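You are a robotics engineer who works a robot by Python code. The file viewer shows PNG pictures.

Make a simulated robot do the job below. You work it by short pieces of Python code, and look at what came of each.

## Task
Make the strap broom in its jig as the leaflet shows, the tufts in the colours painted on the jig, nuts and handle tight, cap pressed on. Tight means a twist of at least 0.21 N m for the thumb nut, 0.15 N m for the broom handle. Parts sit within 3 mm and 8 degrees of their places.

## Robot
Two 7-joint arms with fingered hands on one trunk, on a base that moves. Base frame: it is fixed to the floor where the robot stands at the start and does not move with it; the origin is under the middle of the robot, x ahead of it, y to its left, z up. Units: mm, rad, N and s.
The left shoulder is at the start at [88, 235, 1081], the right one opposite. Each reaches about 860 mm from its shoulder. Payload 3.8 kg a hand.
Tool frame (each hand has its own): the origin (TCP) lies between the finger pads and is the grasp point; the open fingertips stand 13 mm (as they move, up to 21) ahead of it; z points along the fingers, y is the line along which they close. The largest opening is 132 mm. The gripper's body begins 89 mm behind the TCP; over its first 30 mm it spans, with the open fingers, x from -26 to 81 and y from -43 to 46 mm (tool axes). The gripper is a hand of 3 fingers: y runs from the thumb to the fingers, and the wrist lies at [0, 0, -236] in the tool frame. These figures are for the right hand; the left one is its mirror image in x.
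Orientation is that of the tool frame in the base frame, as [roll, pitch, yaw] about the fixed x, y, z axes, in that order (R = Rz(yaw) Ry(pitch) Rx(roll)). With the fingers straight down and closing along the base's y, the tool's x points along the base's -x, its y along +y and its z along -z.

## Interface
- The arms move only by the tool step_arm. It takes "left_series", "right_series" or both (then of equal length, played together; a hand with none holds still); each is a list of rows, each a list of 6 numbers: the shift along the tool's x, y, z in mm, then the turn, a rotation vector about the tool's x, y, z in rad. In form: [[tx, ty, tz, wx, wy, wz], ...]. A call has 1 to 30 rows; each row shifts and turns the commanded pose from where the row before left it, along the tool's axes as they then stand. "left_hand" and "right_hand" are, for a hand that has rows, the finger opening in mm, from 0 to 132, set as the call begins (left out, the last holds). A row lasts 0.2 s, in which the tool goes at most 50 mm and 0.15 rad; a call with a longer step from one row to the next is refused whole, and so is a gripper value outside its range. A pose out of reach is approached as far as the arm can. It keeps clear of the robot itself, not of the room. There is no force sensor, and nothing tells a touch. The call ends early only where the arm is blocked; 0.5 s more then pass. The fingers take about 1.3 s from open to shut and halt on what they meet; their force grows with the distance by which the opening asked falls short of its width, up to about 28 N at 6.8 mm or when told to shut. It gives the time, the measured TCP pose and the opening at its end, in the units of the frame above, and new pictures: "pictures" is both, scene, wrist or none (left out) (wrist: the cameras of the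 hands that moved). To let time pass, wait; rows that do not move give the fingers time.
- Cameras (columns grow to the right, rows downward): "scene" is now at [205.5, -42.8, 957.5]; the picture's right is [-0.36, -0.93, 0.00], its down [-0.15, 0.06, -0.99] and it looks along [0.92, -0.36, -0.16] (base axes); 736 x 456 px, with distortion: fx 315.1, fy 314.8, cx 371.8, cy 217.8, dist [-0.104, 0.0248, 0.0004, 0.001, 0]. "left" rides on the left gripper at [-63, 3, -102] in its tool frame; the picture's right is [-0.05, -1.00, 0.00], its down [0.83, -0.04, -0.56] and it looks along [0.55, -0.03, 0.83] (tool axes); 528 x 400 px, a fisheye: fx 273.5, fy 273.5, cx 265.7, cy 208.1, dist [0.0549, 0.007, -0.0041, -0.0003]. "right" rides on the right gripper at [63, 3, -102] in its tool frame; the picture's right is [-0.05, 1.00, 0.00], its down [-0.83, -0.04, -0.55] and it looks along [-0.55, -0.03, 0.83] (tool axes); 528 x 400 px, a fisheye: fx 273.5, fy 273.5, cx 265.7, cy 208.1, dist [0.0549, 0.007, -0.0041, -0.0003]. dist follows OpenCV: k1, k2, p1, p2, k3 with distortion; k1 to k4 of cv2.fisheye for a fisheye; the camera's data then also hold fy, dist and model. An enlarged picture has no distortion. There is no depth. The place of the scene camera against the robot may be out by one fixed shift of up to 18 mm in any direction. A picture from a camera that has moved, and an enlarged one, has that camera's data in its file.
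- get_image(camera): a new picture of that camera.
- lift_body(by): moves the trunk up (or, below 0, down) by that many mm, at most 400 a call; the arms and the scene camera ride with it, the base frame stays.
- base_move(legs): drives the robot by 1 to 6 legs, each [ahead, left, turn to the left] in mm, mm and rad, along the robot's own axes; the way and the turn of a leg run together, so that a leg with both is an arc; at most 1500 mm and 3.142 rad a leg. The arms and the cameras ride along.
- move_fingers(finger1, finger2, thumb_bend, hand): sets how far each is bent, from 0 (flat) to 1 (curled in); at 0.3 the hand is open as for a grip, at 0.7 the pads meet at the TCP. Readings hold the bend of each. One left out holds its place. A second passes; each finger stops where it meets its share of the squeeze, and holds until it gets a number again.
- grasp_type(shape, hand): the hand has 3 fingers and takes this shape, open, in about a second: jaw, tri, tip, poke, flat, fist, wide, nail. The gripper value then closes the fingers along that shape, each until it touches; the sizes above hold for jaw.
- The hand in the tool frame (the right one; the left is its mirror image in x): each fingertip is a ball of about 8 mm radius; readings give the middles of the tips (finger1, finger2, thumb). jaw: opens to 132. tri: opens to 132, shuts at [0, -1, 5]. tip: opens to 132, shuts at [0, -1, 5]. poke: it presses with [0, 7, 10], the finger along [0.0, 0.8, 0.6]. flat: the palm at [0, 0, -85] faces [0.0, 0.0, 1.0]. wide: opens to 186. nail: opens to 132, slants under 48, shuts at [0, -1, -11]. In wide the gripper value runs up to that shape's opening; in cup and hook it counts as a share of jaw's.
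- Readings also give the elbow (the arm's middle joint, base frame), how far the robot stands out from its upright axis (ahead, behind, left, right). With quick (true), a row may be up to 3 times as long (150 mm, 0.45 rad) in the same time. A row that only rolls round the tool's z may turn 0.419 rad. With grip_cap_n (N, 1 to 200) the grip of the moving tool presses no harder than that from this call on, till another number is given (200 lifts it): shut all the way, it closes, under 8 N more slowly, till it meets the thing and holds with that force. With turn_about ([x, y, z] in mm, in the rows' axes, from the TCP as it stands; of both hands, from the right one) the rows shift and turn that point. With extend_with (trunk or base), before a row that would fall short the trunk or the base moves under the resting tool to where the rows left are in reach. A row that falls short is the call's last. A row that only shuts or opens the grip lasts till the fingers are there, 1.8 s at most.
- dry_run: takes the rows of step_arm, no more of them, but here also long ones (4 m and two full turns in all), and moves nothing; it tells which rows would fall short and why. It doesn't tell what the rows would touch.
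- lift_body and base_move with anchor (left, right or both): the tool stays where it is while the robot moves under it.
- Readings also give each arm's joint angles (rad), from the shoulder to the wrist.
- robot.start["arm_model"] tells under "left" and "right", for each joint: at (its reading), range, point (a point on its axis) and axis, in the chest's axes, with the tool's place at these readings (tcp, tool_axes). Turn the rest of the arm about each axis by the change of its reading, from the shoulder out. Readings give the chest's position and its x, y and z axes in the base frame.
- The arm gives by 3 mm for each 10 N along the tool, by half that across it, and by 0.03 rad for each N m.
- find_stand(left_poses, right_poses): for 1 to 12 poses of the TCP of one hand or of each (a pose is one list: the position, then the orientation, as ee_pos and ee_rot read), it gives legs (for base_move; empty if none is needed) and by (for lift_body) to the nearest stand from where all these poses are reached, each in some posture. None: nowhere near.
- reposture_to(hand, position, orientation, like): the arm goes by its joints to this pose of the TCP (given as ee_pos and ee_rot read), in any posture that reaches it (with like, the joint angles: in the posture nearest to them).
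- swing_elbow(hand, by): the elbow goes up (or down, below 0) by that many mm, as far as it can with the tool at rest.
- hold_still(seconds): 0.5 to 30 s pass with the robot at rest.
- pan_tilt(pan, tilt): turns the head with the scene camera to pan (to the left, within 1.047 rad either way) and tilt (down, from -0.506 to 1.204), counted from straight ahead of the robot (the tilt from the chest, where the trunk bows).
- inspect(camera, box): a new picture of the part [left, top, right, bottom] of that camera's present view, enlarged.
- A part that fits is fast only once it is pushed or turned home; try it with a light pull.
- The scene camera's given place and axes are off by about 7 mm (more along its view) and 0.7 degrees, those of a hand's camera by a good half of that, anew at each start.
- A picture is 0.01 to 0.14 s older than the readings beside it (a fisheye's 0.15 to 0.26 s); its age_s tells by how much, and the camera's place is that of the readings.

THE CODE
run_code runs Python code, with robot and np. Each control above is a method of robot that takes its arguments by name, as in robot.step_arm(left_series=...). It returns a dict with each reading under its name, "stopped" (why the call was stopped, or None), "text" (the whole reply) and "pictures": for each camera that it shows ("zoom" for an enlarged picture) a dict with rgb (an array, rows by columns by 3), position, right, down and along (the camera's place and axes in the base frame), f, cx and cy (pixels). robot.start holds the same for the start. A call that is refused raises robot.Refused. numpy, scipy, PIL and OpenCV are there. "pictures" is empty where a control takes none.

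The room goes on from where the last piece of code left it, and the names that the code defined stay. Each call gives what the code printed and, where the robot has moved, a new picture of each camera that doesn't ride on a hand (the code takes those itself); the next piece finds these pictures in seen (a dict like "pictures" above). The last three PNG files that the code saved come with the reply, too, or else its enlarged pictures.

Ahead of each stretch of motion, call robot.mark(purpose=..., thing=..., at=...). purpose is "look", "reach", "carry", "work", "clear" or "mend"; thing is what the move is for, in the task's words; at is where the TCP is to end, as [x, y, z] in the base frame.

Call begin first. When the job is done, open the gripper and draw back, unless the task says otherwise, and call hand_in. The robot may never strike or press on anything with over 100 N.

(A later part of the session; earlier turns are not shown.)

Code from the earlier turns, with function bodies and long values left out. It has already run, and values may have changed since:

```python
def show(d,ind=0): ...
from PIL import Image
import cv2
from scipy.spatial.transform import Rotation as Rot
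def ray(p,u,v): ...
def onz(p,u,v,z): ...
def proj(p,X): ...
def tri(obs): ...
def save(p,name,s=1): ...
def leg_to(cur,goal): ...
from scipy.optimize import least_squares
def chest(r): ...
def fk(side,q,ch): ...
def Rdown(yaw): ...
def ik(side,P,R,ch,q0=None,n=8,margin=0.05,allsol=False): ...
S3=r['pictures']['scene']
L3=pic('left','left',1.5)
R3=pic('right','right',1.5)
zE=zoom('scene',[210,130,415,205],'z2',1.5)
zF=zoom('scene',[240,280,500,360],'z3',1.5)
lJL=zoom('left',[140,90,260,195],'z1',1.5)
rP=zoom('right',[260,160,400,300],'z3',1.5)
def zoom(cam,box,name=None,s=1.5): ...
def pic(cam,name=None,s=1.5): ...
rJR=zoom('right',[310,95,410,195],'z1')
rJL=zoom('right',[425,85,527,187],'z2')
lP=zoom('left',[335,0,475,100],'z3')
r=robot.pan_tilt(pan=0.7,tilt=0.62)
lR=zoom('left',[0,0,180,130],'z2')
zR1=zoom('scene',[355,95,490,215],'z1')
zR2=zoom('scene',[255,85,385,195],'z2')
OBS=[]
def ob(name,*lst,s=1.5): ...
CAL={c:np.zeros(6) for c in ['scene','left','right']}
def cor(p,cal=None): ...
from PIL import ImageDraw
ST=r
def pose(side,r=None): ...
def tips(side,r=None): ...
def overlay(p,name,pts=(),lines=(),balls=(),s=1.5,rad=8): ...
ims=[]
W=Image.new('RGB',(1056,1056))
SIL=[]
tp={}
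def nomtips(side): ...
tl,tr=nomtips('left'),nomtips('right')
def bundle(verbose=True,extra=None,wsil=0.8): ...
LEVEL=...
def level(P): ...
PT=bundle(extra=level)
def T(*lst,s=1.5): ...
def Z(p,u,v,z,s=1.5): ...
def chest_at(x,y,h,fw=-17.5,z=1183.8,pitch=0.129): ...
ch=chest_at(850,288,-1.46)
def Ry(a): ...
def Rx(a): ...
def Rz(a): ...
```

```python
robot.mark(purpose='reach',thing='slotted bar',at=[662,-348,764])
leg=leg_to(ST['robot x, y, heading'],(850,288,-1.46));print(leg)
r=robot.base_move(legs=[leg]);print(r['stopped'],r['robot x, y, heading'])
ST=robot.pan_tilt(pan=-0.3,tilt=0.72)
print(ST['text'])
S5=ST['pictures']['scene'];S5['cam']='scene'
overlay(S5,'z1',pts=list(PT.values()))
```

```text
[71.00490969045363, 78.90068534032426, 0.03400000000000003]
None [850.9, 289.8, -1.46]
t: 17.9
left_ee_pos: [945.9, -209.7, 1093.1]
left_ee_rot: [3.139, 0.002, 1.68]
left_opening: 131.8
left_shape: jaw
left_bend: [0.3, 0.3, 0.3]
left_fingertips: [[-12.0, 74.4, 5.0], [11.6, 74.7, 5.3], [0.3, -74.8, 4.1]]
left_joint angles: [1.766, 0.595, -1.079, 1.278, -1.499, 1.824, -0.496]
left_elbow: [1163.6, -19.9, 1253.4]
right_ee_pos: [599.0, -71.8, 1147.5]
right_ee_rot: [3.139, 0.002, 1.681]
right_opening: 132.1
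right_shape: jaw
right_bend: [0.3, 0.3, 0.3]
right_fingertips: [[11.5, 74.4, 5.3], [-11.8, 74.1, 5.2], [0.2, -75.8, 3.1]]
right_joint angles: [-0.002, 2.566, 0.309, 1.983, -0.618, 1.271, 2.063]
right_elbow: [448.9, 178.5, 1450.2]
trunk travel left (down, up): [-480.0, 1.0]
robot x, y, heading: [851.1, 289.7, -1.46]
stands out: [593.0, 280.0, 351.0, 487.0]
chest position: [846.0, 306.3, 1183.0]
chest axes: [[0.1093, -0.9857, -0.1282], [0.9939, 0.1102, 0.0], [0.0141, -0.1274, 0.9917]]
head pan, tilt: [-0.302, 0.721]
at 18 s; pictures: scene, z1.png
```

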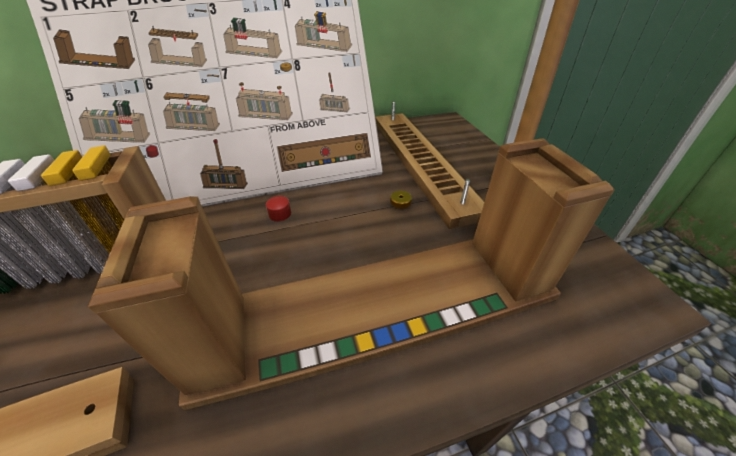

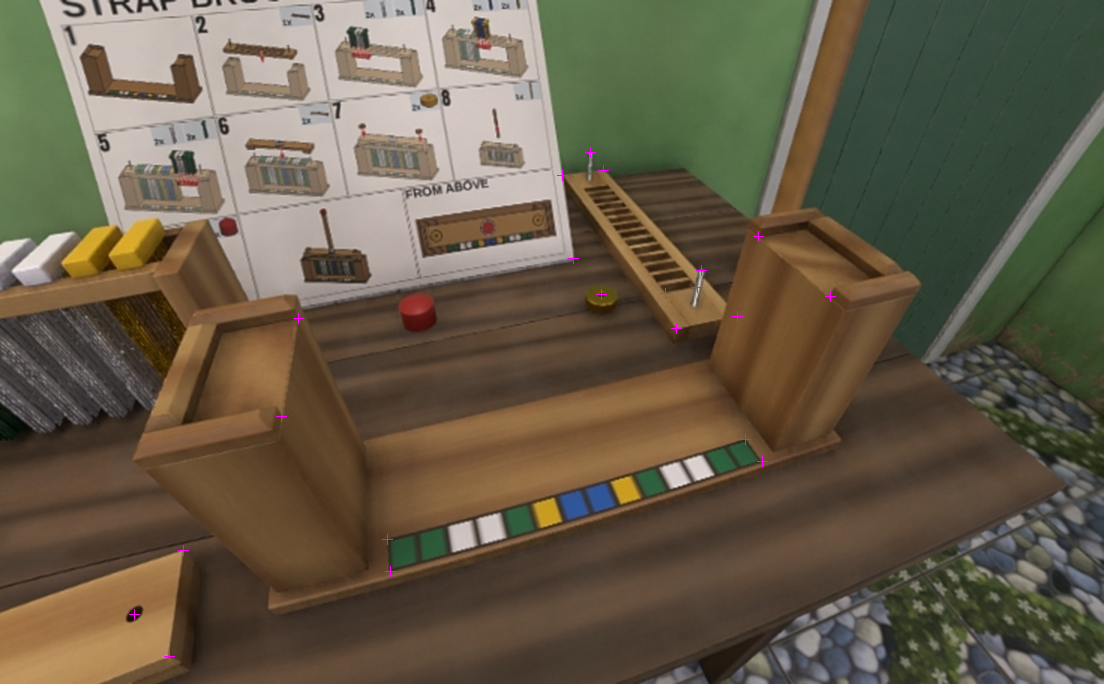

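```python
UA=np.array([np.cos(0.1095),np.sin(0.1095),0]);VA=np.array([-UA[1],UA[0],0]);EZ=np.array([0,0,1.])
def zoom_at(cam,X,half=None,name=None,s=1.5):
    p=pic(cam);u,v=proj(cor(p),X)[0];H,W=p['rgb'].shape[:2]
    hw,hh=half or ((62,39) if cam=='scene' else (44,44))
    u=min(max(u,hw),W-hw);v=min(max(v,hh),H-hh)
    return zoom(cam,[u-hw,v-hh,u+hw,v+hh],name,s)
def rect(p,C,a,b,wa,wb,res=0.1):
    # picture of the plane through C, columns along a, rows along b
    na,nb=int(wa/res),int(wb/res)
    A,B=np.meshgrid((np.arange(na)-(na-1)/2)*res,(np.arange(nb)-(nb-1)/2)*res)
    X=C+A[...,None]*a+B[...,None]*b
    uv=proj(cor(p),X.reshape(-1,3)).reshape(nb,na,2).astype(np.float32)
    return cv2.remap(p['rgb'],uv[...,0],uv[...,1],cv2.INTER_CUBIC),X
def montage(ims,name,cols=3):
    ims=[Image.fromarray(i) if isinstance(i,np.ndarray) else i for i in ims]
    w=max(i.width for i in ims);h=max(i.height for i in ims);W=Image.new('RGB',(w*min(cols,len(ims)),h*((len(ims)+cols-1)//cols)))
    for k,i in enumerate(ims): W.paste(i,((k%cols)*w,(k//cols)*h))
    W.save(name+'.png')
def blob(p,X,size,area):
    im,G=rect(p,X,UA,VA,size,size,0.1);f=cv2.GaussianBlur(im.astype(np.float32),(0,0),1.5);n=f.shape[0];c=n//2
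    ref=np.median(f[c-8:c+8,c-8:c+8].reshape(-1,3),0);d=np.linalg.norm(f-ref,axis=2)
    best=None
    for th in [15,20,25,30,40,50,60,80,100,120]:
        _,lab=cv2.connectedComponents((d<th).astype(np.uint8));m=lab==lab[c,c]
        if lab[c,c]==0 or m[0].any() or m[-1].any() or m[:,0].any() or m[:,-1].any(): continue
        e=abs(m.sum()*0.01/area-1)
        if best is None or e<best[0]: best=(e,m)
    if best is None or best[0]>0.2: return None
    return G[best[1]].mean(0)
def sq(i): 
    c=np.mean([PT[k] for k in ['SFL','SBL','SFR','SBR']],0);return c+UA*17*(6.5-i)
def add_squares(p,idx=(2,3,5,6,7,8,10,11)):
    out=[]
    for i in idx:
        X=PT.get('sq%d'%i,sq(i));uv=proj(cor(p),[X+a*UA*9+b*VA*10 for a in(-1,1) for b in (-1,1)]);H,W=p['rgb'].shape[:2]
        if uv.min()<0 or uv[:,0].max()>W or uv[:,1].max()>H: continue
        Y=blob(p,X,24,14*16)
        if Y is not None:
            u,v=proj(cor(p),Y)[0];OBS.append(('sq%d'%i,p,u,v));out.append((i,(Y-X)[:2].round(1).tolist()))
    print(p['cam'],out)
for p in [zF,rJR,rJL,lJL]: add_squares(p)
for cam in ['scene','left','right']:
    for i in [3,10]:
        p=zoom_at(cam,sq(i),half=(70,45) if cam=='scene' else (44,44));add_squares(p,(2,3,5) if i==3 else (8,10,11))
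ims=[];cur=[]
for cam,n in [('scene','jLb'),('scene','jLf'),('scene','jRb'),('scene','jRf'),('scene','pStudN'),('scene','pStudF'),('scene','nutR'),('scene','holeR'),('left','holeR'),('left','nutL'),('left','nutR'),('left','jLf'),('right','pStudN'),('right','pStudF'),('right','pNR'),('right','pFR')]:
    cur.append((cam,n))
def crops(cur,name,w=240,k=2):
    out=[];ims=[]
    for cam,n in cur:
        X=PT[n] if isinstance(n,str) else n
        p=zoom_at(cam,X);u,v=proj(cor(p),X)[0]
        M=np.array([[k,0,w/2-k*u],[0,k,w/2-k*v]]);im=Image.fromarray(cv2.warpAffine(p['rgb'],M,(w,w),flags=cv2.INTER_CUBIC));d=ImageDraw.Draw(im)
        for a,b in [((-14,0),(-5,0)),((5,0),(14,0)),((0,-14),(0,-5)),((0,5),(0,14))]: d.line([w/2+a[0],w/2+a[1],w/2+b[0],w/2+b[1]],fill=(255,0,255))
        d.text((2,2),'%d %s %s'%(len(ims),cam,n if isinstance(n,str) else ''),fill=(0,255,255));ims.append(im);out.append((n,p,u,v,k))
    montage(ims,name,4);return out
CR=crops(cur,'z1')
```

```text
scene [(2, [0.4, -0.0]), (3, [0.4, 0.0]), (5, [0.2, 0.0]), (6, [0.2, 0.0]), (7, [0.2, 0.0]), (8, [0.1, 0.0]), (10, [0.0, 0.1]), (11, [-0.0, 0.1])]
right [(7, [-0.0, 0.2]), (8, [-0.0, 0.2]), (10, [-0.2, 0.3]), (11, [-0.2, 0.3])]
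right [(2, [0.2, 0.2]), (3, [0.1, 0.2])]
left [(2, [0.2, -0.1])]
scene [(2, [0.3, 0.1]), (3, [0.2, 0.2]), (5, [0.1, 0.2])]
scene [(8, [-0.0, 0.2]), (10, [-0.2, 0.3]), (11, [-0.2, 0.3])]
left [(2, [-1.1, 1.0]), (3, [-1.2, 1.0]), (5, [-1.4, 1.0])]
left [(8, [-1.5, 1.0]), (10, [-1.7, 1.1]), (11, [-1.8, 1.1])]
right [(2, [-2.3, 1.9]), (3, [-2.4, 2.0]), (5, [-2.6, 2.0])]
right [(8, [-2.9, 2.3]), (10, [-3.0, 2.4]), (11, [-3.1, 2.4])]
at 18 s; pictures: z1.png
```

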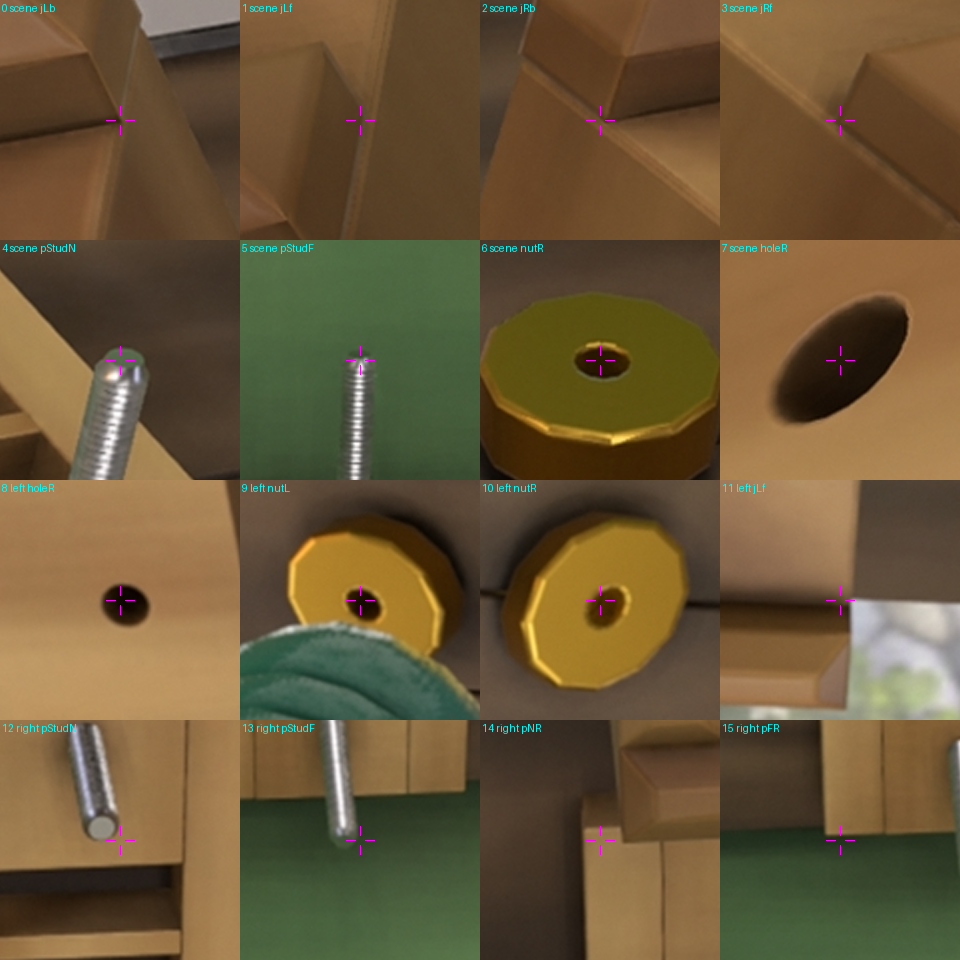

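```python
def addcrops(CR,vals,w=240):
    for i,(U,V) in vals.items():
        n,p,u,v,k=CR[i];OBS.append((n,p,u+(U-(i%4)*w-w/2)/k,v+(V-(i//4)*w-w/2)/k))
addcrops(CR,{0:(120,121),1:(367,115),2:(607,120),3:(846,110),4:(123,357),5:(360,355),6:(602,362),7:(840,358),8:(125,605),9:(364,604),10:(607,607),11:(851,601),12:(101,827),13:(343,836),14:(585,827),15:(826,835)})
def gkey(p): return (p['cam'],)+tuple(np.round(p['position'],1))
def bundle(verbose=True,extra=None,wsil=0.8):
    from scipy.sparse import lil_matrix
    names=sorted({o[0] for o in OBS}); names=[n for n in names if len({gkey(o[1]) for o in OBS if o[0]==n})>1]
    obs=[o for o in OBS if o[0] in names];G=sorted({gkey(o[1]) for o in obs});GI=np.array([G.index(gkey(o[1])) for o in obs]);ng=len(G)
    gs=np.array([[.3]*3+[.0006]*3 if g[0]=='scene' else [.7]*3+[.002]*3 for g in G])
    X0=np.array([tri([(cor(p),u,v) for n_,p,u,v in obs if n_==n])[0] for n in names])
    def prep(lst):
        pre=[]
        for p,u,v in lst:
            A=np.array([p['right'],p['down'],p['along']],float).T;U,_,Vt=np.linalg.svd(A);A=U@Vt
            o,d=ray(p,u,v);pre.append((['scene','left','right'].index(p['cam']),o,A,A.T@d))
        return [np.array([a[k] for a in pre]) for k in range(4)]
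    I=np.array([names.index(o[0]) for o in obs]);P1=prep([o[1:] for o in obs]);P2=prep([s[:3] for s in SIL]);XS=np.array([s[3] for s in SIL])
    def rays(P,c,sh,g=0):
        C,O,AA,D=P;cc=c[C]+g;Rs=Rot.from_rotvec(cc[:,3:]).as_matrix()
        return O+np.einsum('nij,nj->ni',AA,cc[:,:3])+(C==0)[:,None]*sh,np.einsum('nij,njk,nk->ni',AA,Rs,D)
    def res(x,raw=False):
        c=x[:18].reshape(3,6);sh=x[18:21];rad=x[21];g=x[22:22+6*ng].reshape(-1,6);X=x[22+6*ng:].reshape(-1,3)
        o,d=rays(P1,c,sh,(g*gs)[GI]);e=np.cross(X[I]-o,d)
        o,d=rays(P2,c,sh);es=np.linalg.norm(np.cross(XS-o,d),axis=1)-rad
        if raw: return np.linalg.norm(e,axis=1),es
        pr=np.r_[c[0,:3]/4,c[0,3:]/0.008,c[1,:3]/2.5,c[1,3:]/0.005,c[2,:3]/2.5,c[2,3:]/0.005,sh/8,(rad-8)/0.5,g.ravel()]
        ex=extra(dict(zip(names,X))) if extra else []
        return np.r_[e.ravel()/0.3,es/wsil,pr,ex]
    x0=np.r_[CAL['scene'],CAL['left'],CAL['right'],CAL['shift'],8,np.zeros(6*ng),X0.ravel()]
    s=least_squares(res,x0,loss='soft_l1',f_scale=2,x_scale=np.r_[[1,1,1,.002,.002,.002]*3,np.ones(len(x0)-18)],max_nfev=25)
    x=s.x;CAL.update(scene=x[:6],left=x[6:12],right=x[12:18],shift=x[18:21])
    PT=dict(zip(names,x[22+6*ng:].reshape(-1,3)));e,es=res(x,True)
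    GC.clear();GC.update(dict(zip(G,x[22:22+6*ng].reshape(-1,6)*gs)))
    if verbose:
        for n in names:
            if verbose is True or n in verbose: print(n,PT[n],e[I==names.index(n)].max().round(1))
    print({k:np.r_[v[:3],np.degrees(v[3:])].round(2).tolist() for k,v in CAL.items()},'rms',np.sqrt((e**2).mean()).round(2),'rad',x[21].round(2),np.abs(es).max().round(1))
    return PT
GC={}
def cor(p):
    d=CAL[p['cam']]+GC.get(gkey(p),0);A=np.array([p['right'],p['down'],p['along']],float).T
    U,_,Vt=np.linalg.svd(A);A=U@Vt
    q=dict(p);q['position']=np.array(p['position'])+A@d[:3]+(CAL['shift'] if p['cam']=='scene' else 0)
    q['right'],q['down'],q['along']=(A@Rot.from_rotvec(d[3:]).as_matrix()).T
    return q
LEVEL[0]+=['sq%d'%i for i in range(14)]
PT=bundle(extra=level,verbose=['jLb','jLf','jRb','jRf','pStudN','pStudF','pNL','pNR','pFL','pFR','sq2','sq11','nutL','nutR','holeL','holeR'])

# ---------- motion helpers
CMD={s:pose(s) for s in ['left','right']}
def plan(start,wps,v=42,w=0.14,blend=35,acc=14,vend=None):
    """poses along rounded path; wps: list of (P,R)"""
    Ps=[start[0]]+[np.array(a[0],float) for a in wps];Rs=[start[1]]
    for a in wps: Rs.append(Rs[-1] if a[1] is None else a[1])
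    Ls=[max(np.linalg.norm(Ps[i+1]-Ps[i]),Rot.from_matrix(Rs[i].T@Rs[i+1]).magnitude()*v/w,1e-3) for i in range(len(wps))]
    S=np.r_[0,np.cumsum(Ls)]
    def at(s):
        i=min(np.searchsorted(S,s,'right')-1,len(Ls)-1);f=(s-S[i])/Ls[i]
        return Ps[i]+f*(Ps[i+1]-Ps[i]),Rs[i]@Rot.from_rotvec(f*Rot.from_matrix(Rs[i].T@Rs[i+1]).as_rotvec()).as_matrix()
    bl=blend if hasattr(blend,'__len__') else [blend]*len(wps)
    def sm(s):
        for i in range(1,len(S)-1):
            b=min(bl[i-1],Ls[i-1]*0.5,Ls[i]*0.5)
            if b>0 and abs(s-S[i])<b:
                t=(s-S[i]+b)/(2*b);A,B,C=at(S[i]-b),at(S[i]),at(S[i]+b)
                ra=Rot.from_matrix(B[1].T@A[1]).as_rotvec();rc=Rot.from_matrix(B[1].T@C[1]).as_rotvec()
                return (1-t)**2*A[0]+2*t*(1-t)*B[0]+t*t*C[0],B[1]@Rot.from_rotvec((1-t)**2*ra+t*t*rc).as_matrix()
        return at(s)
    L=S[-1];n=1;ve=vend or acc
    while True:
        st=np.minimum(np.minimum(acc*np.arange(1,n+1),ve+acc*np.arange(n-1,-1,-1)),v)
        if st.sum()>=L: break
        n+=1
    ss=np.cumsum(st)*L/st.sum()
    return [sm(min(s,L)) for s in ss]
def rows_of(start,poses):
    rows=[];P,R=start
    for p,r_ in poses:
        rows.append([float(x) for x in np.r_[R.T@(p-P),Rot.from_matrix(R.T@r_).as_rotvec()]]);P,R=p,r_
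    return rows
def err(side):
    P,R=pose(side);return P-CMD[side][0],Rot.from_matrix(R@CMD[side][1].T).as_rotvec()
def play(left=None,right=None,lh=None,rh=None,quiet=False,**kw):
    global ST
    ps={k:list(v) for k,v in dict(left=left,right=right).items() if v}
    n=max(len(v) for v in ps.values())
    for v in ps.values(): v+= [v[-1]]*(n-len(v))
    for k0 in range(0,n,30):
        a=dict(kw)
        for s,v in ps.items(): a[s+'_series']=rows_of(CMD[s],v[k0:k0+30])
        if lh is not None: a['left_hand']=float(lh)
        if rh is not None: a['right_hand']=float(rh)
        ST=robot.step_arm(**a)
        for s,v in ps.items(): CMD[s]=v[k0:k0+30][-1]
        if ST['stopped']:
            print('STOPPED',ST['stopped']);print(ST['text'])
            for s in ps: CMD[s]=pose(s)
            raise RuntimeError('stopped')
    if not quiet:
        for s in ps:
            e=err(s);print('t',ST['t'],s,ST[s+'_ee_pos'],'err',e[0].round(1),(e[1]*1000).round(0),'open',ST[s+'_opening'],'q',np.round(ST[s+'_joint angles'],2),'elb',np.round(ST[s+'_elbow']))
    return ST
def go(side,wps,hand=None,pk={},**kw):
    return play(**{side:plan(CMD[side],wps,**pk),side[0]+'h':hand},**kw)
def dry(side,poses):
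    step=max(1,(len(poses)+29)//30);ps=poses[step-1::step]
    if ps[-1] is not poses[-1]: ps=ps[:29]+[poses[-1]]
    d=robot.dry_run(**{side+'_series':rows_of(CMD[side],ps)});print(d['text'][:700])
BC=(PT['pStudN']+PT['pStudF'])/2;d=PT['pStudF']-PT['pStudN'];BY=np.arctan2(d[1],d[0]);print(BC,BY)
RB=Rdown(BY)@Ry(-0.12)
pr=plan(CMD['right'],[((BC[0],BC[1]+10,1075),RB),((BC[0],BC[1],850),RB),((BC[0],BC[1],764),RB)],blend=70)
dry('right',pr)
```

```text
holeL [1304.69   46.86  764.08] 0.1
holeR [1030.92  -14.47  764.18] 0.2
jLb [922.04 -98.43 875.13] 0.1
jLf [915.48 -36.44 874.88] 0.4
jRb [ 663.12 -126.76  875.23] 0.5
jRf [655.67 -65.   875.33] 0.4
nutL [1188.96  -72.16  755.02] 0.6
nutR [ 724.35 -240.39  755.06] 0.3
pFL [ 707.39 -508.9   757.55] 0.4
pFR [ 647.78 -514.96  757.43] 0.3
pNL [ 675.34 -179.35  757.64] 0.3
pNR [ 615.57 -185.02  757.44] 0.4
pStudF [ 675.03 -485.74  794.94] 0.7
pStudN [ 648.19 -207.38  794.89] 0.3
sq11 [709.07 -53.01 752.21] 0.2
sq2 [861.36 -36.44 752.26] 0.1
{'scene': [9.52, 4.34, -2.35, 0.32, -0.01, 0.04], 'left': [-1.71, 0.93, -5.03, -0.28, -0.35, 0.11], 'right': [-3.5, 3.69, 1.17, -0.16, 0.25, 0.19], 'shift': [-2.86, 7.44, -11.95]} rms 0.23 rad 8.31 0.8
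[ 661.61 -346.56  794.91] -1.4746739993904534
right hand would fall short: row 5, 6, 7, 8, 9, 11, 12, 13, 14, 15, 16 (row 5: joint 1, 2 at its end (1 is at the shoulder); short by 7.0 mm and 0.0 rad; another posture of the arm reaches the last pose; with extend_with the robot looks for a place from which the rows are in reach)
right fingertips at the last pose, as now bent (base frame): [[734.0, -328.0, 757.0], [736.0, -351.0, 760.0], [587.0, -354.0, 760.0]]
at 18 s; pictures: scene
```

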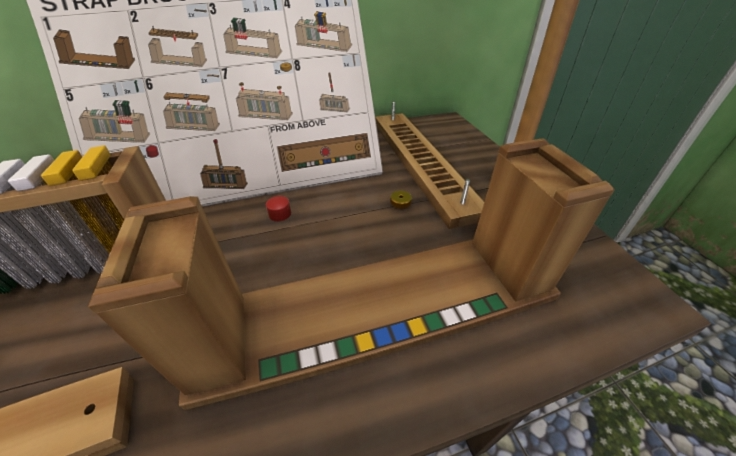

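```python
CH=chest(ST)
qg=ik('right',np.array([BC[0],BC[1],764]),RB,CH,q0=np.array([1.25,0.68,-1.31,0.88,-1.75,1.11,2.07]));print(qg,fk('right',qg,CH)[2][3])
for q0 in [qg,np.array([1.2,1.2,-0.6,0.9,-1.0,1.5,2.0]),np.array([1.0,1.5,-0.2,0.9,-0.6,1.5,2.0])]:
    qh=ik('right',np.array([BC[0],BC[1]+20,1070]),RB,CH,q0=q0);print(qh,fk('right',qh,CH)[2][3])
    q1=np.array(ST['right_joint angles'])
    print(np.array([fk('right',q1+(qh-q1)*t,CH)[0] for t in np.linspace(0,1,7)]).round().tolist())
# with elbow lowered first
for v in [(BC[0]+10,BC[1]+130,1060)]:
    pr=plan(CMD['right'],[((640,-150,1060),RB),((BC[0],BC[1]+40,1020),RB),((BC[0],BC[1],850),RB),((BC[0],BC[1],764),RB)],blend=70)
    dry('right',pr)
```

```text
[ 1.27  0.65 -1.3   0.82 -1.72  1.14  2.03] [ 540.95  -61.22 1095.41]
[ 1.61  0.93 -1.06  1.18 -1.63  1.71  2.17] [ 492.95  -59.44 1235.6 ]
[[598.0, -71.0, 1148.0], [512.0, -115.0, 1187.0], [450.0, -150.0, 1172.0], [441.0, -195.0, 1125.0], [487.0, -248.0, 1077.0], [570.0, -294.0, 1055.0], [662.0, -327.0, 1070.0]]
[ 1.6   0.93 -1.05  1.18 -1.64  1.71  2.17] [ 493.16  -59.7  1234.22]
[[598.0, -71.0, 1148.0], [512.0, -115.0, 1187.0], [450.0, -150.0, 1173.0], [440.0, -195.0, 1125.0], [487.0, -248.0, 1078.0], [570.0, -294.0, 1055.0], [662.0, -327.0, 1070.0]]
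[ 1.62  0.94 -1.08  1.18 -1.61  1.69  2.17] [ 492.56  -58.93 1238.36]
[[598.0, -71.0, 1148.0], [512.0, -115.0, 1187.0], [450.0, -150.0, 1172.0], [442.0, -195.0, 1124.0], [489.0, -248.0, 1077.0], [571.0, -294.0, 1055.0], [662.0, -327.0, 1070.0]]
right hand would fall short: row 6, 7, 8, 9, 10, 11, 12, 13, 14, 15, 16 (row 6: joint 1, 2 at its end (1 is at the shoulder); short by 6.0 mm and 0.0 rad; another posture of the arm reaches the last pose; with extend_with the robot looks for a place from which the rows are in reach)
right fingertips at the last pose, as now bent (base frame): [[734.0, -328.0, 757.0], [736.0, -351.0, 760.0], [587.0, -354.0, 760.0]]
at 18 s; pictures: scene
```

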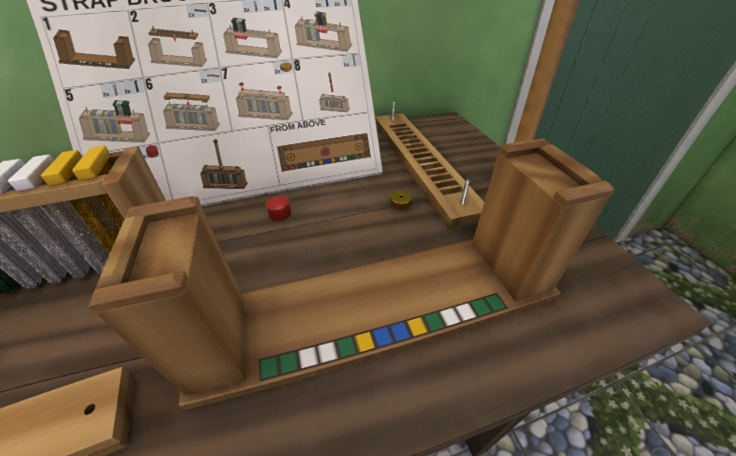

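```python
def eul(R): return [float(x) for x in Rot.from_matrix(R).as_euler('xyz')]
Ph=np.array([BC[0]-2,BC[1]+30,1085]);qh=ik('right',Ph,RB,CH,q0=qh)
robot.mark(purpose='reach',thing='slotted bar',at=[float(BC[0]),float(BC[1]),765])
ST=robot.reposture_to(hand='right',position=Ph.tolist(),orientation=eul(RB),like=qh.tolist())
CMD['right']=(Ph,RB);print(ST['stopped'],ST['right_ee_pos'],err('right'),ST['right_joint angles'],ST['right_elbow'])
pr=plan(CMD['right'],[((BC[0],BC[1],1000),RB),((BC[0],BC[1],764),RB)],blend=70)
dry('right',pr)
p=pic('right','z1')
```

```text
None [659.6, -316.5, 1084.7] (array([-0.01,  0.06, -0.3 ]), array([ 0., -0.,  0.])) [1.62, 0.965, -1.04, 1.229, -1.613, 1.738, 2.197] [486.5, -57.0, 1240.2]
every row is in reach
right fingertips at the last pose, as now bent (base frame): [[734.0, -328.0, 757.0], [737.0, -352.0, 760.0], [587.0, -354.0, 760.0]]
at 22 s; pictures: scene, z1.png
```

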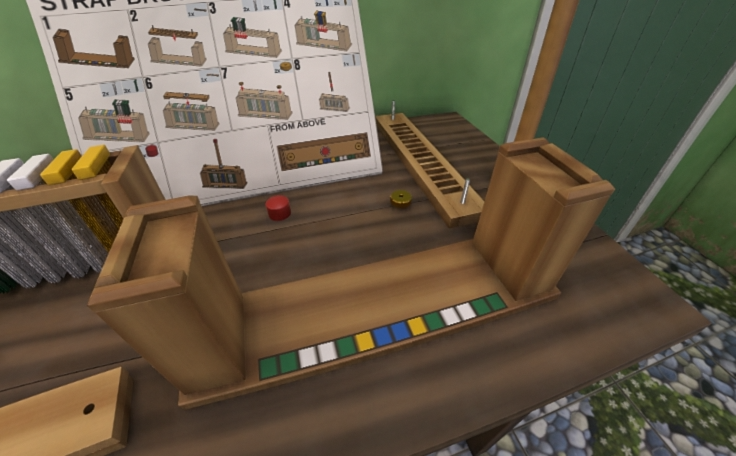

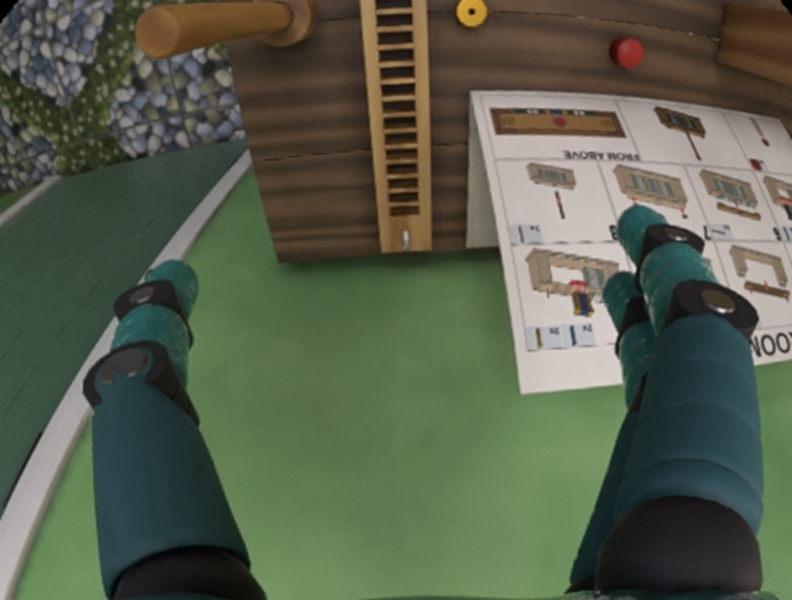

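```python
go('right',[((BC[0],BC[1],1010),RB),((BC[0],BC[1],830),RB)],hand=80,pk=dict(blend=60))
print(ST['right_fingertips'],ST['chest position'])
def armpts(side):
    P,R,pts=fk(side,ST[side+'_joint angles'],chest(ST));return pts[3],pts[5]
print(armpts('right'))
p=pic('right');overlay(p,'z1',pts=list(PT.values()),balls=tips('right'))
```

```text
t 23.9 right [660.4, -346.1, 830.1] err [-1.2  0.5  0.1] [ 1. -2.  2.] open 78.8 q [ 1.29  0.75 -1.16  1.01 -1.79  1.31  2.1 ] elb [ 514.  -60. 1117.]
[[12.3, 46.6, 5.9], [-11.9, 46.5, 5.9], [-1.0, -49.2, 4.1]] [846.0, 305.7, 1182.5]
(array([ 512.12,  -59.98, 1117.6 ]), array([ 655.89, -316.91, 1065.3 ]))
at 24 s; pictures: scene, z1.png
```

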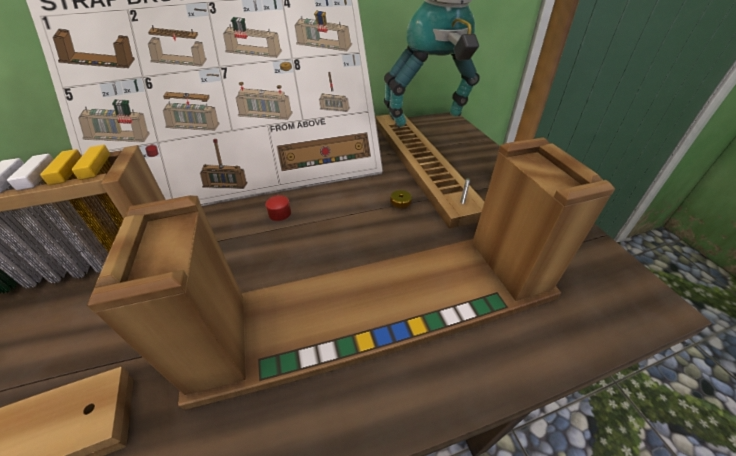

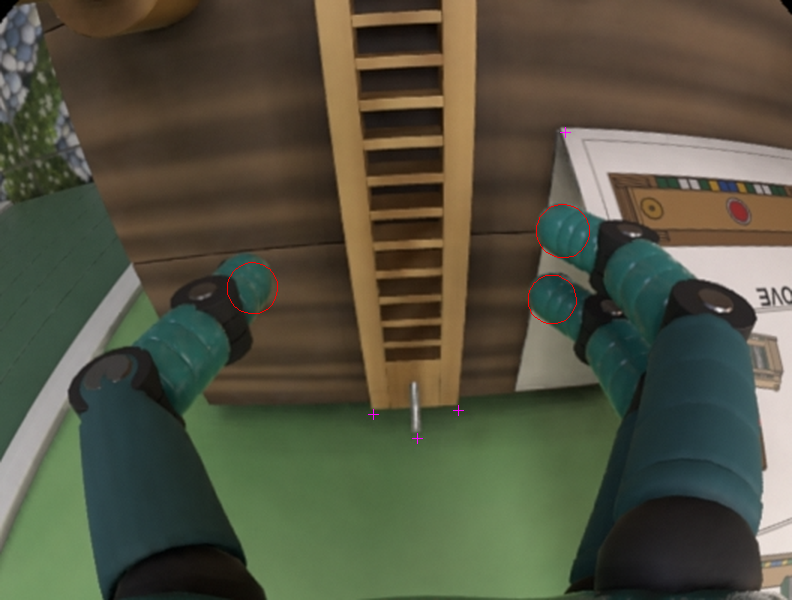

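```python
zH=zoom('scene',[360,0,540,135]);overlay(zH,'z1',balls=tips('right'),pts=[PT['pFL'],PT['pFR'],PT['pStudF']])
CR=crops([('right','pStudF'),('right','pFL'),('right','pFR'),('right','leafBR')],'z2',k=1)
rB=zoom('right',[200,0,340,140],'z3')
```

```text
at 24 s; pictures: z1.png, z2.png, z3.png
```

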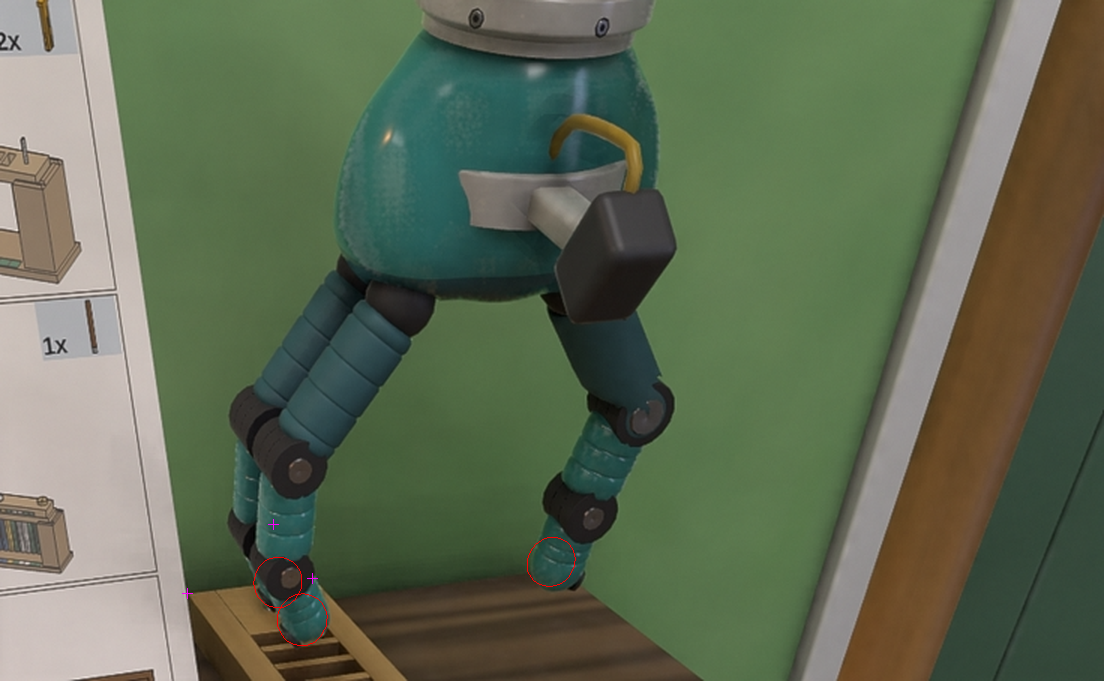

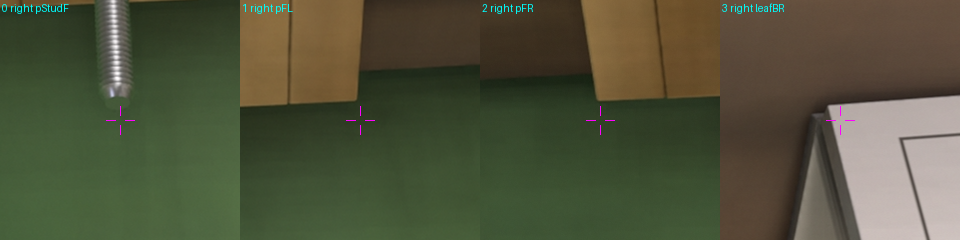

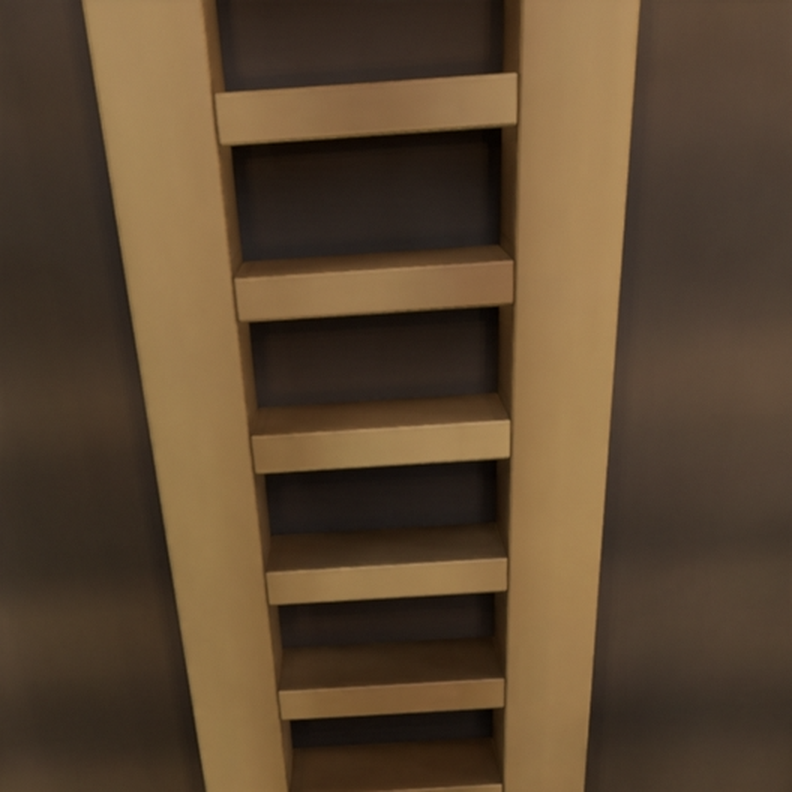

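```python
addcrops(CR,{0:(116,102),1:(357,100),2:(598,100),3:(828,105)})
tr=tips('right')
for U,V,k in [(304,645,0),(329,618,0),(286,637,0),(556,591,2),(530,566,2),(538,586,2)]: SIL.append((zH,(U+.5)/1.5-.5,(V+.5)/1.5-.5,tr[k]))
ob('pFL',(zH,189,592))
PT=bundle(extra=level,verbose=['jLb','jLf','jRb','jRf','pStudN','pStudF','pNL','pNR','pFL','pFR','leafBR','sq2'])
P,R=pose('right')
for n,a,b in [('pip',(300,470),(715,302)),('dip',(290,578),(636,229)),('tpip',(648,414),(105,374)),('tdip',(594,518),(200,293))]:
    X,e=T((zH,*a),(p,*b));print(n,X,R.T@(X-P),e)
# leaflet edge
A=PT['leafBR'];B=T((S3,411*1.5,23*1.5),(R3,569,529))[0];print(A,B)
print([Z(rB,*uv,PT['pFL'][2]) for uv in [(217,93),(516,72),(219,146),(517,126),(236,279),(513,260),(238,321),(513,303),(279,692),(503,678)]])
```

```text
jLb [922.28 -98.46 875.14] 0.1
jLf [915.69 -36.38 874.93] 0.4
jRb [ 663.14 -126.91  875.29] 0.5
jRf [655.7  -65.05 875.42] 0.4
leafBR [ 732.97 -320.02  745.41] 0.5
pFL [ 707.4  -508.81  757.57] 0.4
pFR [ 647.79 -515.13  757.31] 0.4
pNL [ 675.34 -179.48  757.58] 0.3
pNR [ 615.52 -185.16  757.37] 0.4
pStudF [ 675.06 -486.24  794.87] 0.9
pStudN [ 648.18 -207.54  794.85] 0.2
sq2 [861.51 -36.41 752.18] 0.1
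{'scene': [9.29, 4.39, -2.52, 0.29, -0.01, 0.01], 'left': [-1.86, 1.16, -5.36, -0.26, -0.33, 0.11], 'right': [-3.4, 4.15, 0.66, -0.18, 0.23, 0.21], 'shift': [-2.76, 7.34, -11.79]} rms 0.23 rad 8.06 1.6
pip [ 715.3  -313.83  877.24] [ 20.95  57.93 -49.83] [1.6, 1.6]
dip [ 715.79 -317.74  843.47] [ 21.05  57.95 -15.83] [1.6, 1.6]
tpip [ 594.1  -338.44  877.91] [  8.35 -65.1  -49.32] [1.2, 1.2]
tdip [ 603.02 -344.08  843.19] [  6.03 -56.87 -14.05] [0.6, 0.6]
[ 732.97 -320.02  745.41] [ 749.39 -469.32 1004.66]
[array([ 638.81, -278.15,  757.57]), array([ 671.8 , -274.99,  757.57]), array([ 638.83, -282.73,  757.57]), array([ 672.48, -279.56,  757.57]), array([ 640.33, -295.16,  757.57]), array([ 673.53, -291.92,  757.57]), array([ 640.43, -299.43,  757.57]), array([ 674.06, -296.21,  757.57]), array([ 645.  , -345.97,  757.57]), array([ 678.22, -342.63,  757.57])]
at 24 s; pictures: none, as the robot has not moved
```

```python
BC=(PT['pStudN']+PT['pStudF'])/2;d=PT['pStudF']-PT['pStudN'];BY=np.arctan2(d[1],d[0]);bd=np.array([np.cos(BY),np.sin(BY),0])
RB=Rdown(BY)@Ry(-0.12)
G=np.array([BC[0],BC[1],758.8])-bd*8
go('right',[(G+[0,0,25],RB),(G,RB)],hand=76,pk=dict(v=25,acc=9,vend=4))
p=pic('right');overlay(p,'z1',balls=tips('right'))
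zH2=zoom('scene',[360,60,520,190]);overlay(zH2,'z2',balls=tips('right'))
```

```text
t 25.5 right [661.3, -340.5, 758.2] err [ 0.4 -1.6 -0.6] [ 1. -2.  0.] open 75.2 q [ 1.2   0.66 -1.18  0.89 -1.83  1.18  2.05] elb [ 528.  -54. 1079.]
at 26 s; pictures: scene, z1.png, z2.png
```

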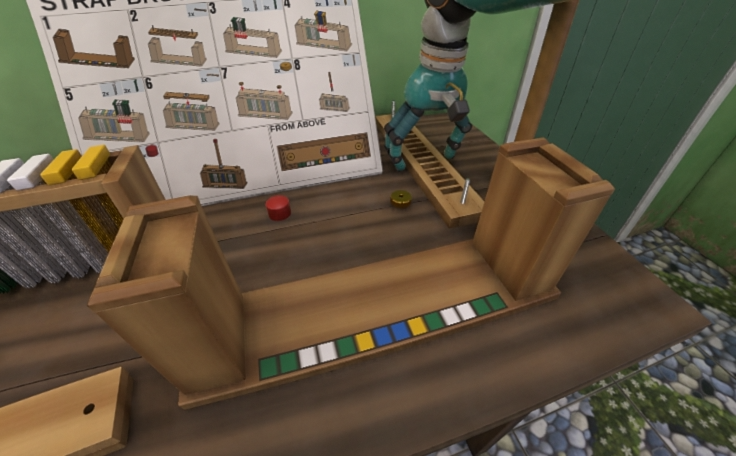

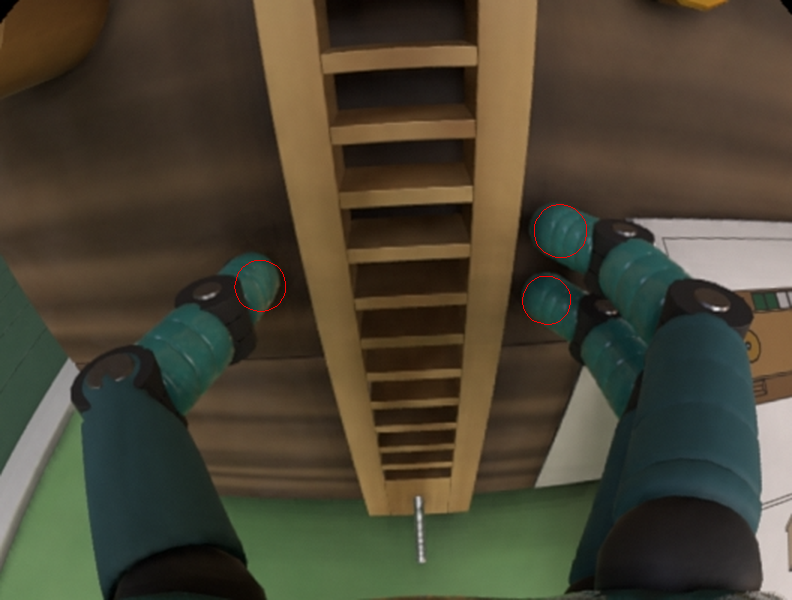

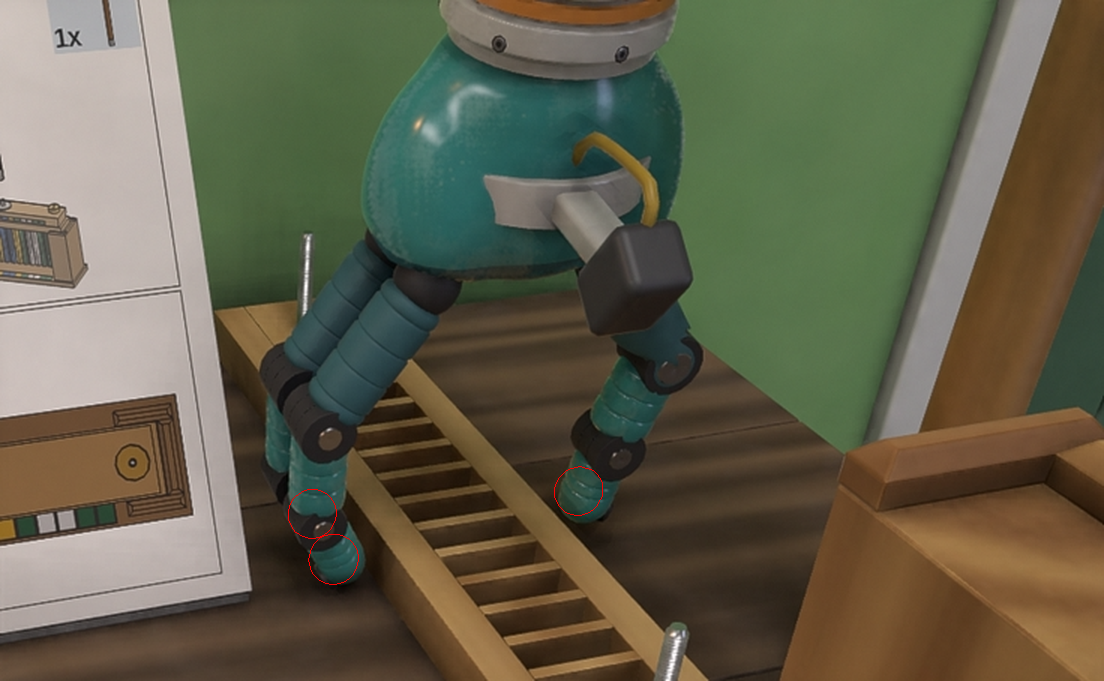

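```python
def grip(side,val,cap=None,n=1,**kw):
    if cap is not None: kw['grip_cap_n']=cap
    return play(**{side:[CMD[side]]*n,side[0]+'h':val},**kw)
grip('right',0)
print(ST['right_fingertips'])
JC=np.mean([PT[k] for k in ['jLb','jLf','jRb','jRf']],0);d=PT['jLb']+PT['jLf']-PT['jRb']-PT['jRf'];JY=np.arctan2(d[1],d[0]);print(JC,JY)
UA=np.array([np.cos(JY),np.sin(JY),0]);VA=np.array([-UA[1],UA[0],0])
Rpl=Rdown(JY)@Ry(-0.12)
Gp=JC-UA*8+[0,0,16.5]
wps=[(G+[0,0,30],RB),(G+[-6,70,150],RB),(np.array([700,-185,935]),Rz(0.25)@RB),(Gp+[0,0,40],Rpl),(Gp+[0,0,20],Rpl)]
ps=plan(CMD['right'],wps,blend=[20,50,50,25],v=38)
LN=np.cross(UA,B-A);LN/=np.linalg.norm(LN);LN*=np.sign(LN[1])
HB=np.array([551,-251.3,0])
loc=np.array([RB.T@(np.array([BC[0],BC[1],z])+bd*a+np.cross(EZ,bd)*b-G) for a in np.linspace(-166,166,12) for b in(-30,30) for z in (742.5,757.5)])
for P,R in ps:
    X=P+loc@R.T;u=(X-A)@UA;dl=np.maximum((X-A)@LN,-u)
    uj=(X-JC)@UA;vj=(X-JC)@VA;dj=np.maximum(np.maximum(np.abs(np.abs(uj)-155)-28,np.abs(vj)-45),X[:,2]-886)
    print(P.round(),'leaf',dl.min().round(),'handle',(np.linalg.norm((X-HB)[:,:2],axis=1).min()-12).round(),'jig',dj.min().round())
dry('right',ps)
```

```text
t 26.8 right [661.8, -340.6, 758.4] err [ 0.9 -1.7 -0.4] [ 1. -6.  1.] open 54.0 q [ 1.2   0.66 -1.18  0.89 -1.83  1.18  2.05] elb [ 528.  -54. 1079.]
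[[12.0, 36.1, 5.2], [-11.5, 36.3, 5.0], [0.2, -35.7, 3.8]]
[789.2 -81.7 875.2] 0.10956954250528338
[ 661. -339.  773.] leaf 43.0 handle 59.0 jig 38.0
[ 660. -333.  799.] leaf 44.0 handle 59.0 jig 32.0
[ 659. -314.  832.] leaf 43.0 handle 59.0 jig 13.0
[ 657. -295.  864.] leaf 43.0 handle 61.0 jig -0.0
[ 659. -274.  893.] leaf 38.0 handle 62.0 jig -2.0
[ 667. -248.  913.] leaf 18.0 handle 74.0 jig 11.0
[ 683. -217.  925.] leaf 30.0 handle 94.0 jig 23.0
[ 697. -192.  932.] leaf 47.0 handle 116.0 jig 29.0
[ 708. -175.  934.] leaf 65.0 handle 133.0 jig 32.0
[ 717. -164.  934.] leaf 79.0 handle 144.0 jig 32.0
[ 726. -153.  934.] leaf 96.0 handle 153.0 jig 32.0
[ 734. -142.  934.] leaf 115.0 handle 157.0 jig 31.0
[ 742. -131.  933.] leaf 137.0 handle 158.0 jig 31.0
[ 751. -121.  933.] leaf 161.0 handle 155.0 jig 31.0
[ 759. -110.  933.] leaf 187.0 handle 146.0 jig 30.0
[768. -99. 932.] leaf 214.0 handle 138.0 jig 30.0
[776. -89. 932.] leaf 242.0 handle 133.0 jig 30.0
[781. -83. 925.] leaf 255.0 handle 132.0 jig 23.0
[781. -83. 912.] leaf 249.0 handle 132.0 jig 9.0
every row is in reach
right fingertips at the last pose, as now bent (base frame): [[766.0, -48.0, 905.0], [790.0, -45.0, 908.0], [786.0, -117.0, 908.0]]
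at 27 s; pictures: scene
```

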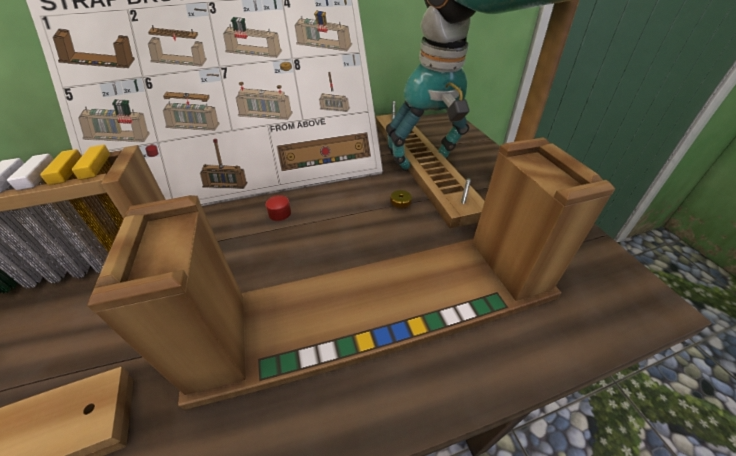

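```python
robot.mark(purpose='carry',thing='slotted bar',at=[float(x) for x in Gp])
p0=pic('right')
go('right',[(G+[0,0,30],RB),(G+[-2,8,165],RB)],pk=dict(v=36,acc=10))
p=pic('right');montage([p0['rgb'],p['rgb']],'z1')
wps=[(np.array([680,-215,935]),Rz(0.12)@RB),(Gp+[0,0,40],Rpl),(Gp+[0,0,20],Rpl)]
ps=plan(CMD['right'],wps,blend=[50,25,25],v=38)
for P,R in ps:
    X=P+loc@R.T;u=(X-A)@UA;dl=np.maximum((X-A)@LN,-u)
    uj=(X-JC)@UA;vj=(X-JC)@VA;dj=np.maximum(np.maximum(np.abs(np.abs(uj)-155)-28,np.abs(vj)-45),X[:,2]-886)
    print(P.round(),'leaf',dl.min().round(),'handle',(np.linalg.norm((X-HB)[:,:2],axis=1).min()-12).round(),'jig',dj.min().round())
```

```text
t 28.9 right [657.7, -331.0, 925.1] err [-1.2 -0.1  1.3] [ 3. -2.  0.] open 53.9 q [ 1.39  0.89 -1.13  1.22 -1.72  1.45  2.18] elb [ 484.  -59. 1166.]
[ 661. -317.  925.] leaf 41.0 handle 61.0 jig 23.0
[ 666. -290.  928.] leaf 28.0 handle 68.0 jig 25.0
[ 673. -254.  931.] leaf 10.0 handle 79.0 jig 29.0
[ 681. -224.  934.] leaf 28.0 handle 90.0 jig 31.0
[ 689. -203.  935.] leaf 39.0 handle 104.0 jig 32.0
[ 699. -190.  934.] leaf 52.0 handle 117.0 jig 32.0
[ 708. -178.  934.] leaf 67.0 handle 129.0 jig 32.0
[ 718. -165.  934.] leaf 86.0 handle 139.0 jig 31.0
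[ 728. -153.  933.] leaf 107.0 handle 145.0 jig 31.0
[ 737. -140.  933.] leaf 130.0 handle 148.0 jig 31.0
[ 747. -127.  933.] leaf 155.0 handle 147.0 jig 31.0
[ 757. -115.  933.] leaf 183.0 handle 141.0 jig 30.0
[ 766. -102.  932.] leaf 212.0 handle 135.0 jig 30.0
[776. -90. 932.] leaf 241.0 handle 132.0 jig 30.0
[781. -83. 925.] leaf 255.0 handle 132.0 jig 23.0
[781. -83. 912.] leaf 249.0 handle 132.0 jig 9.0
at 29 s; pictures: scene, z1.png
```

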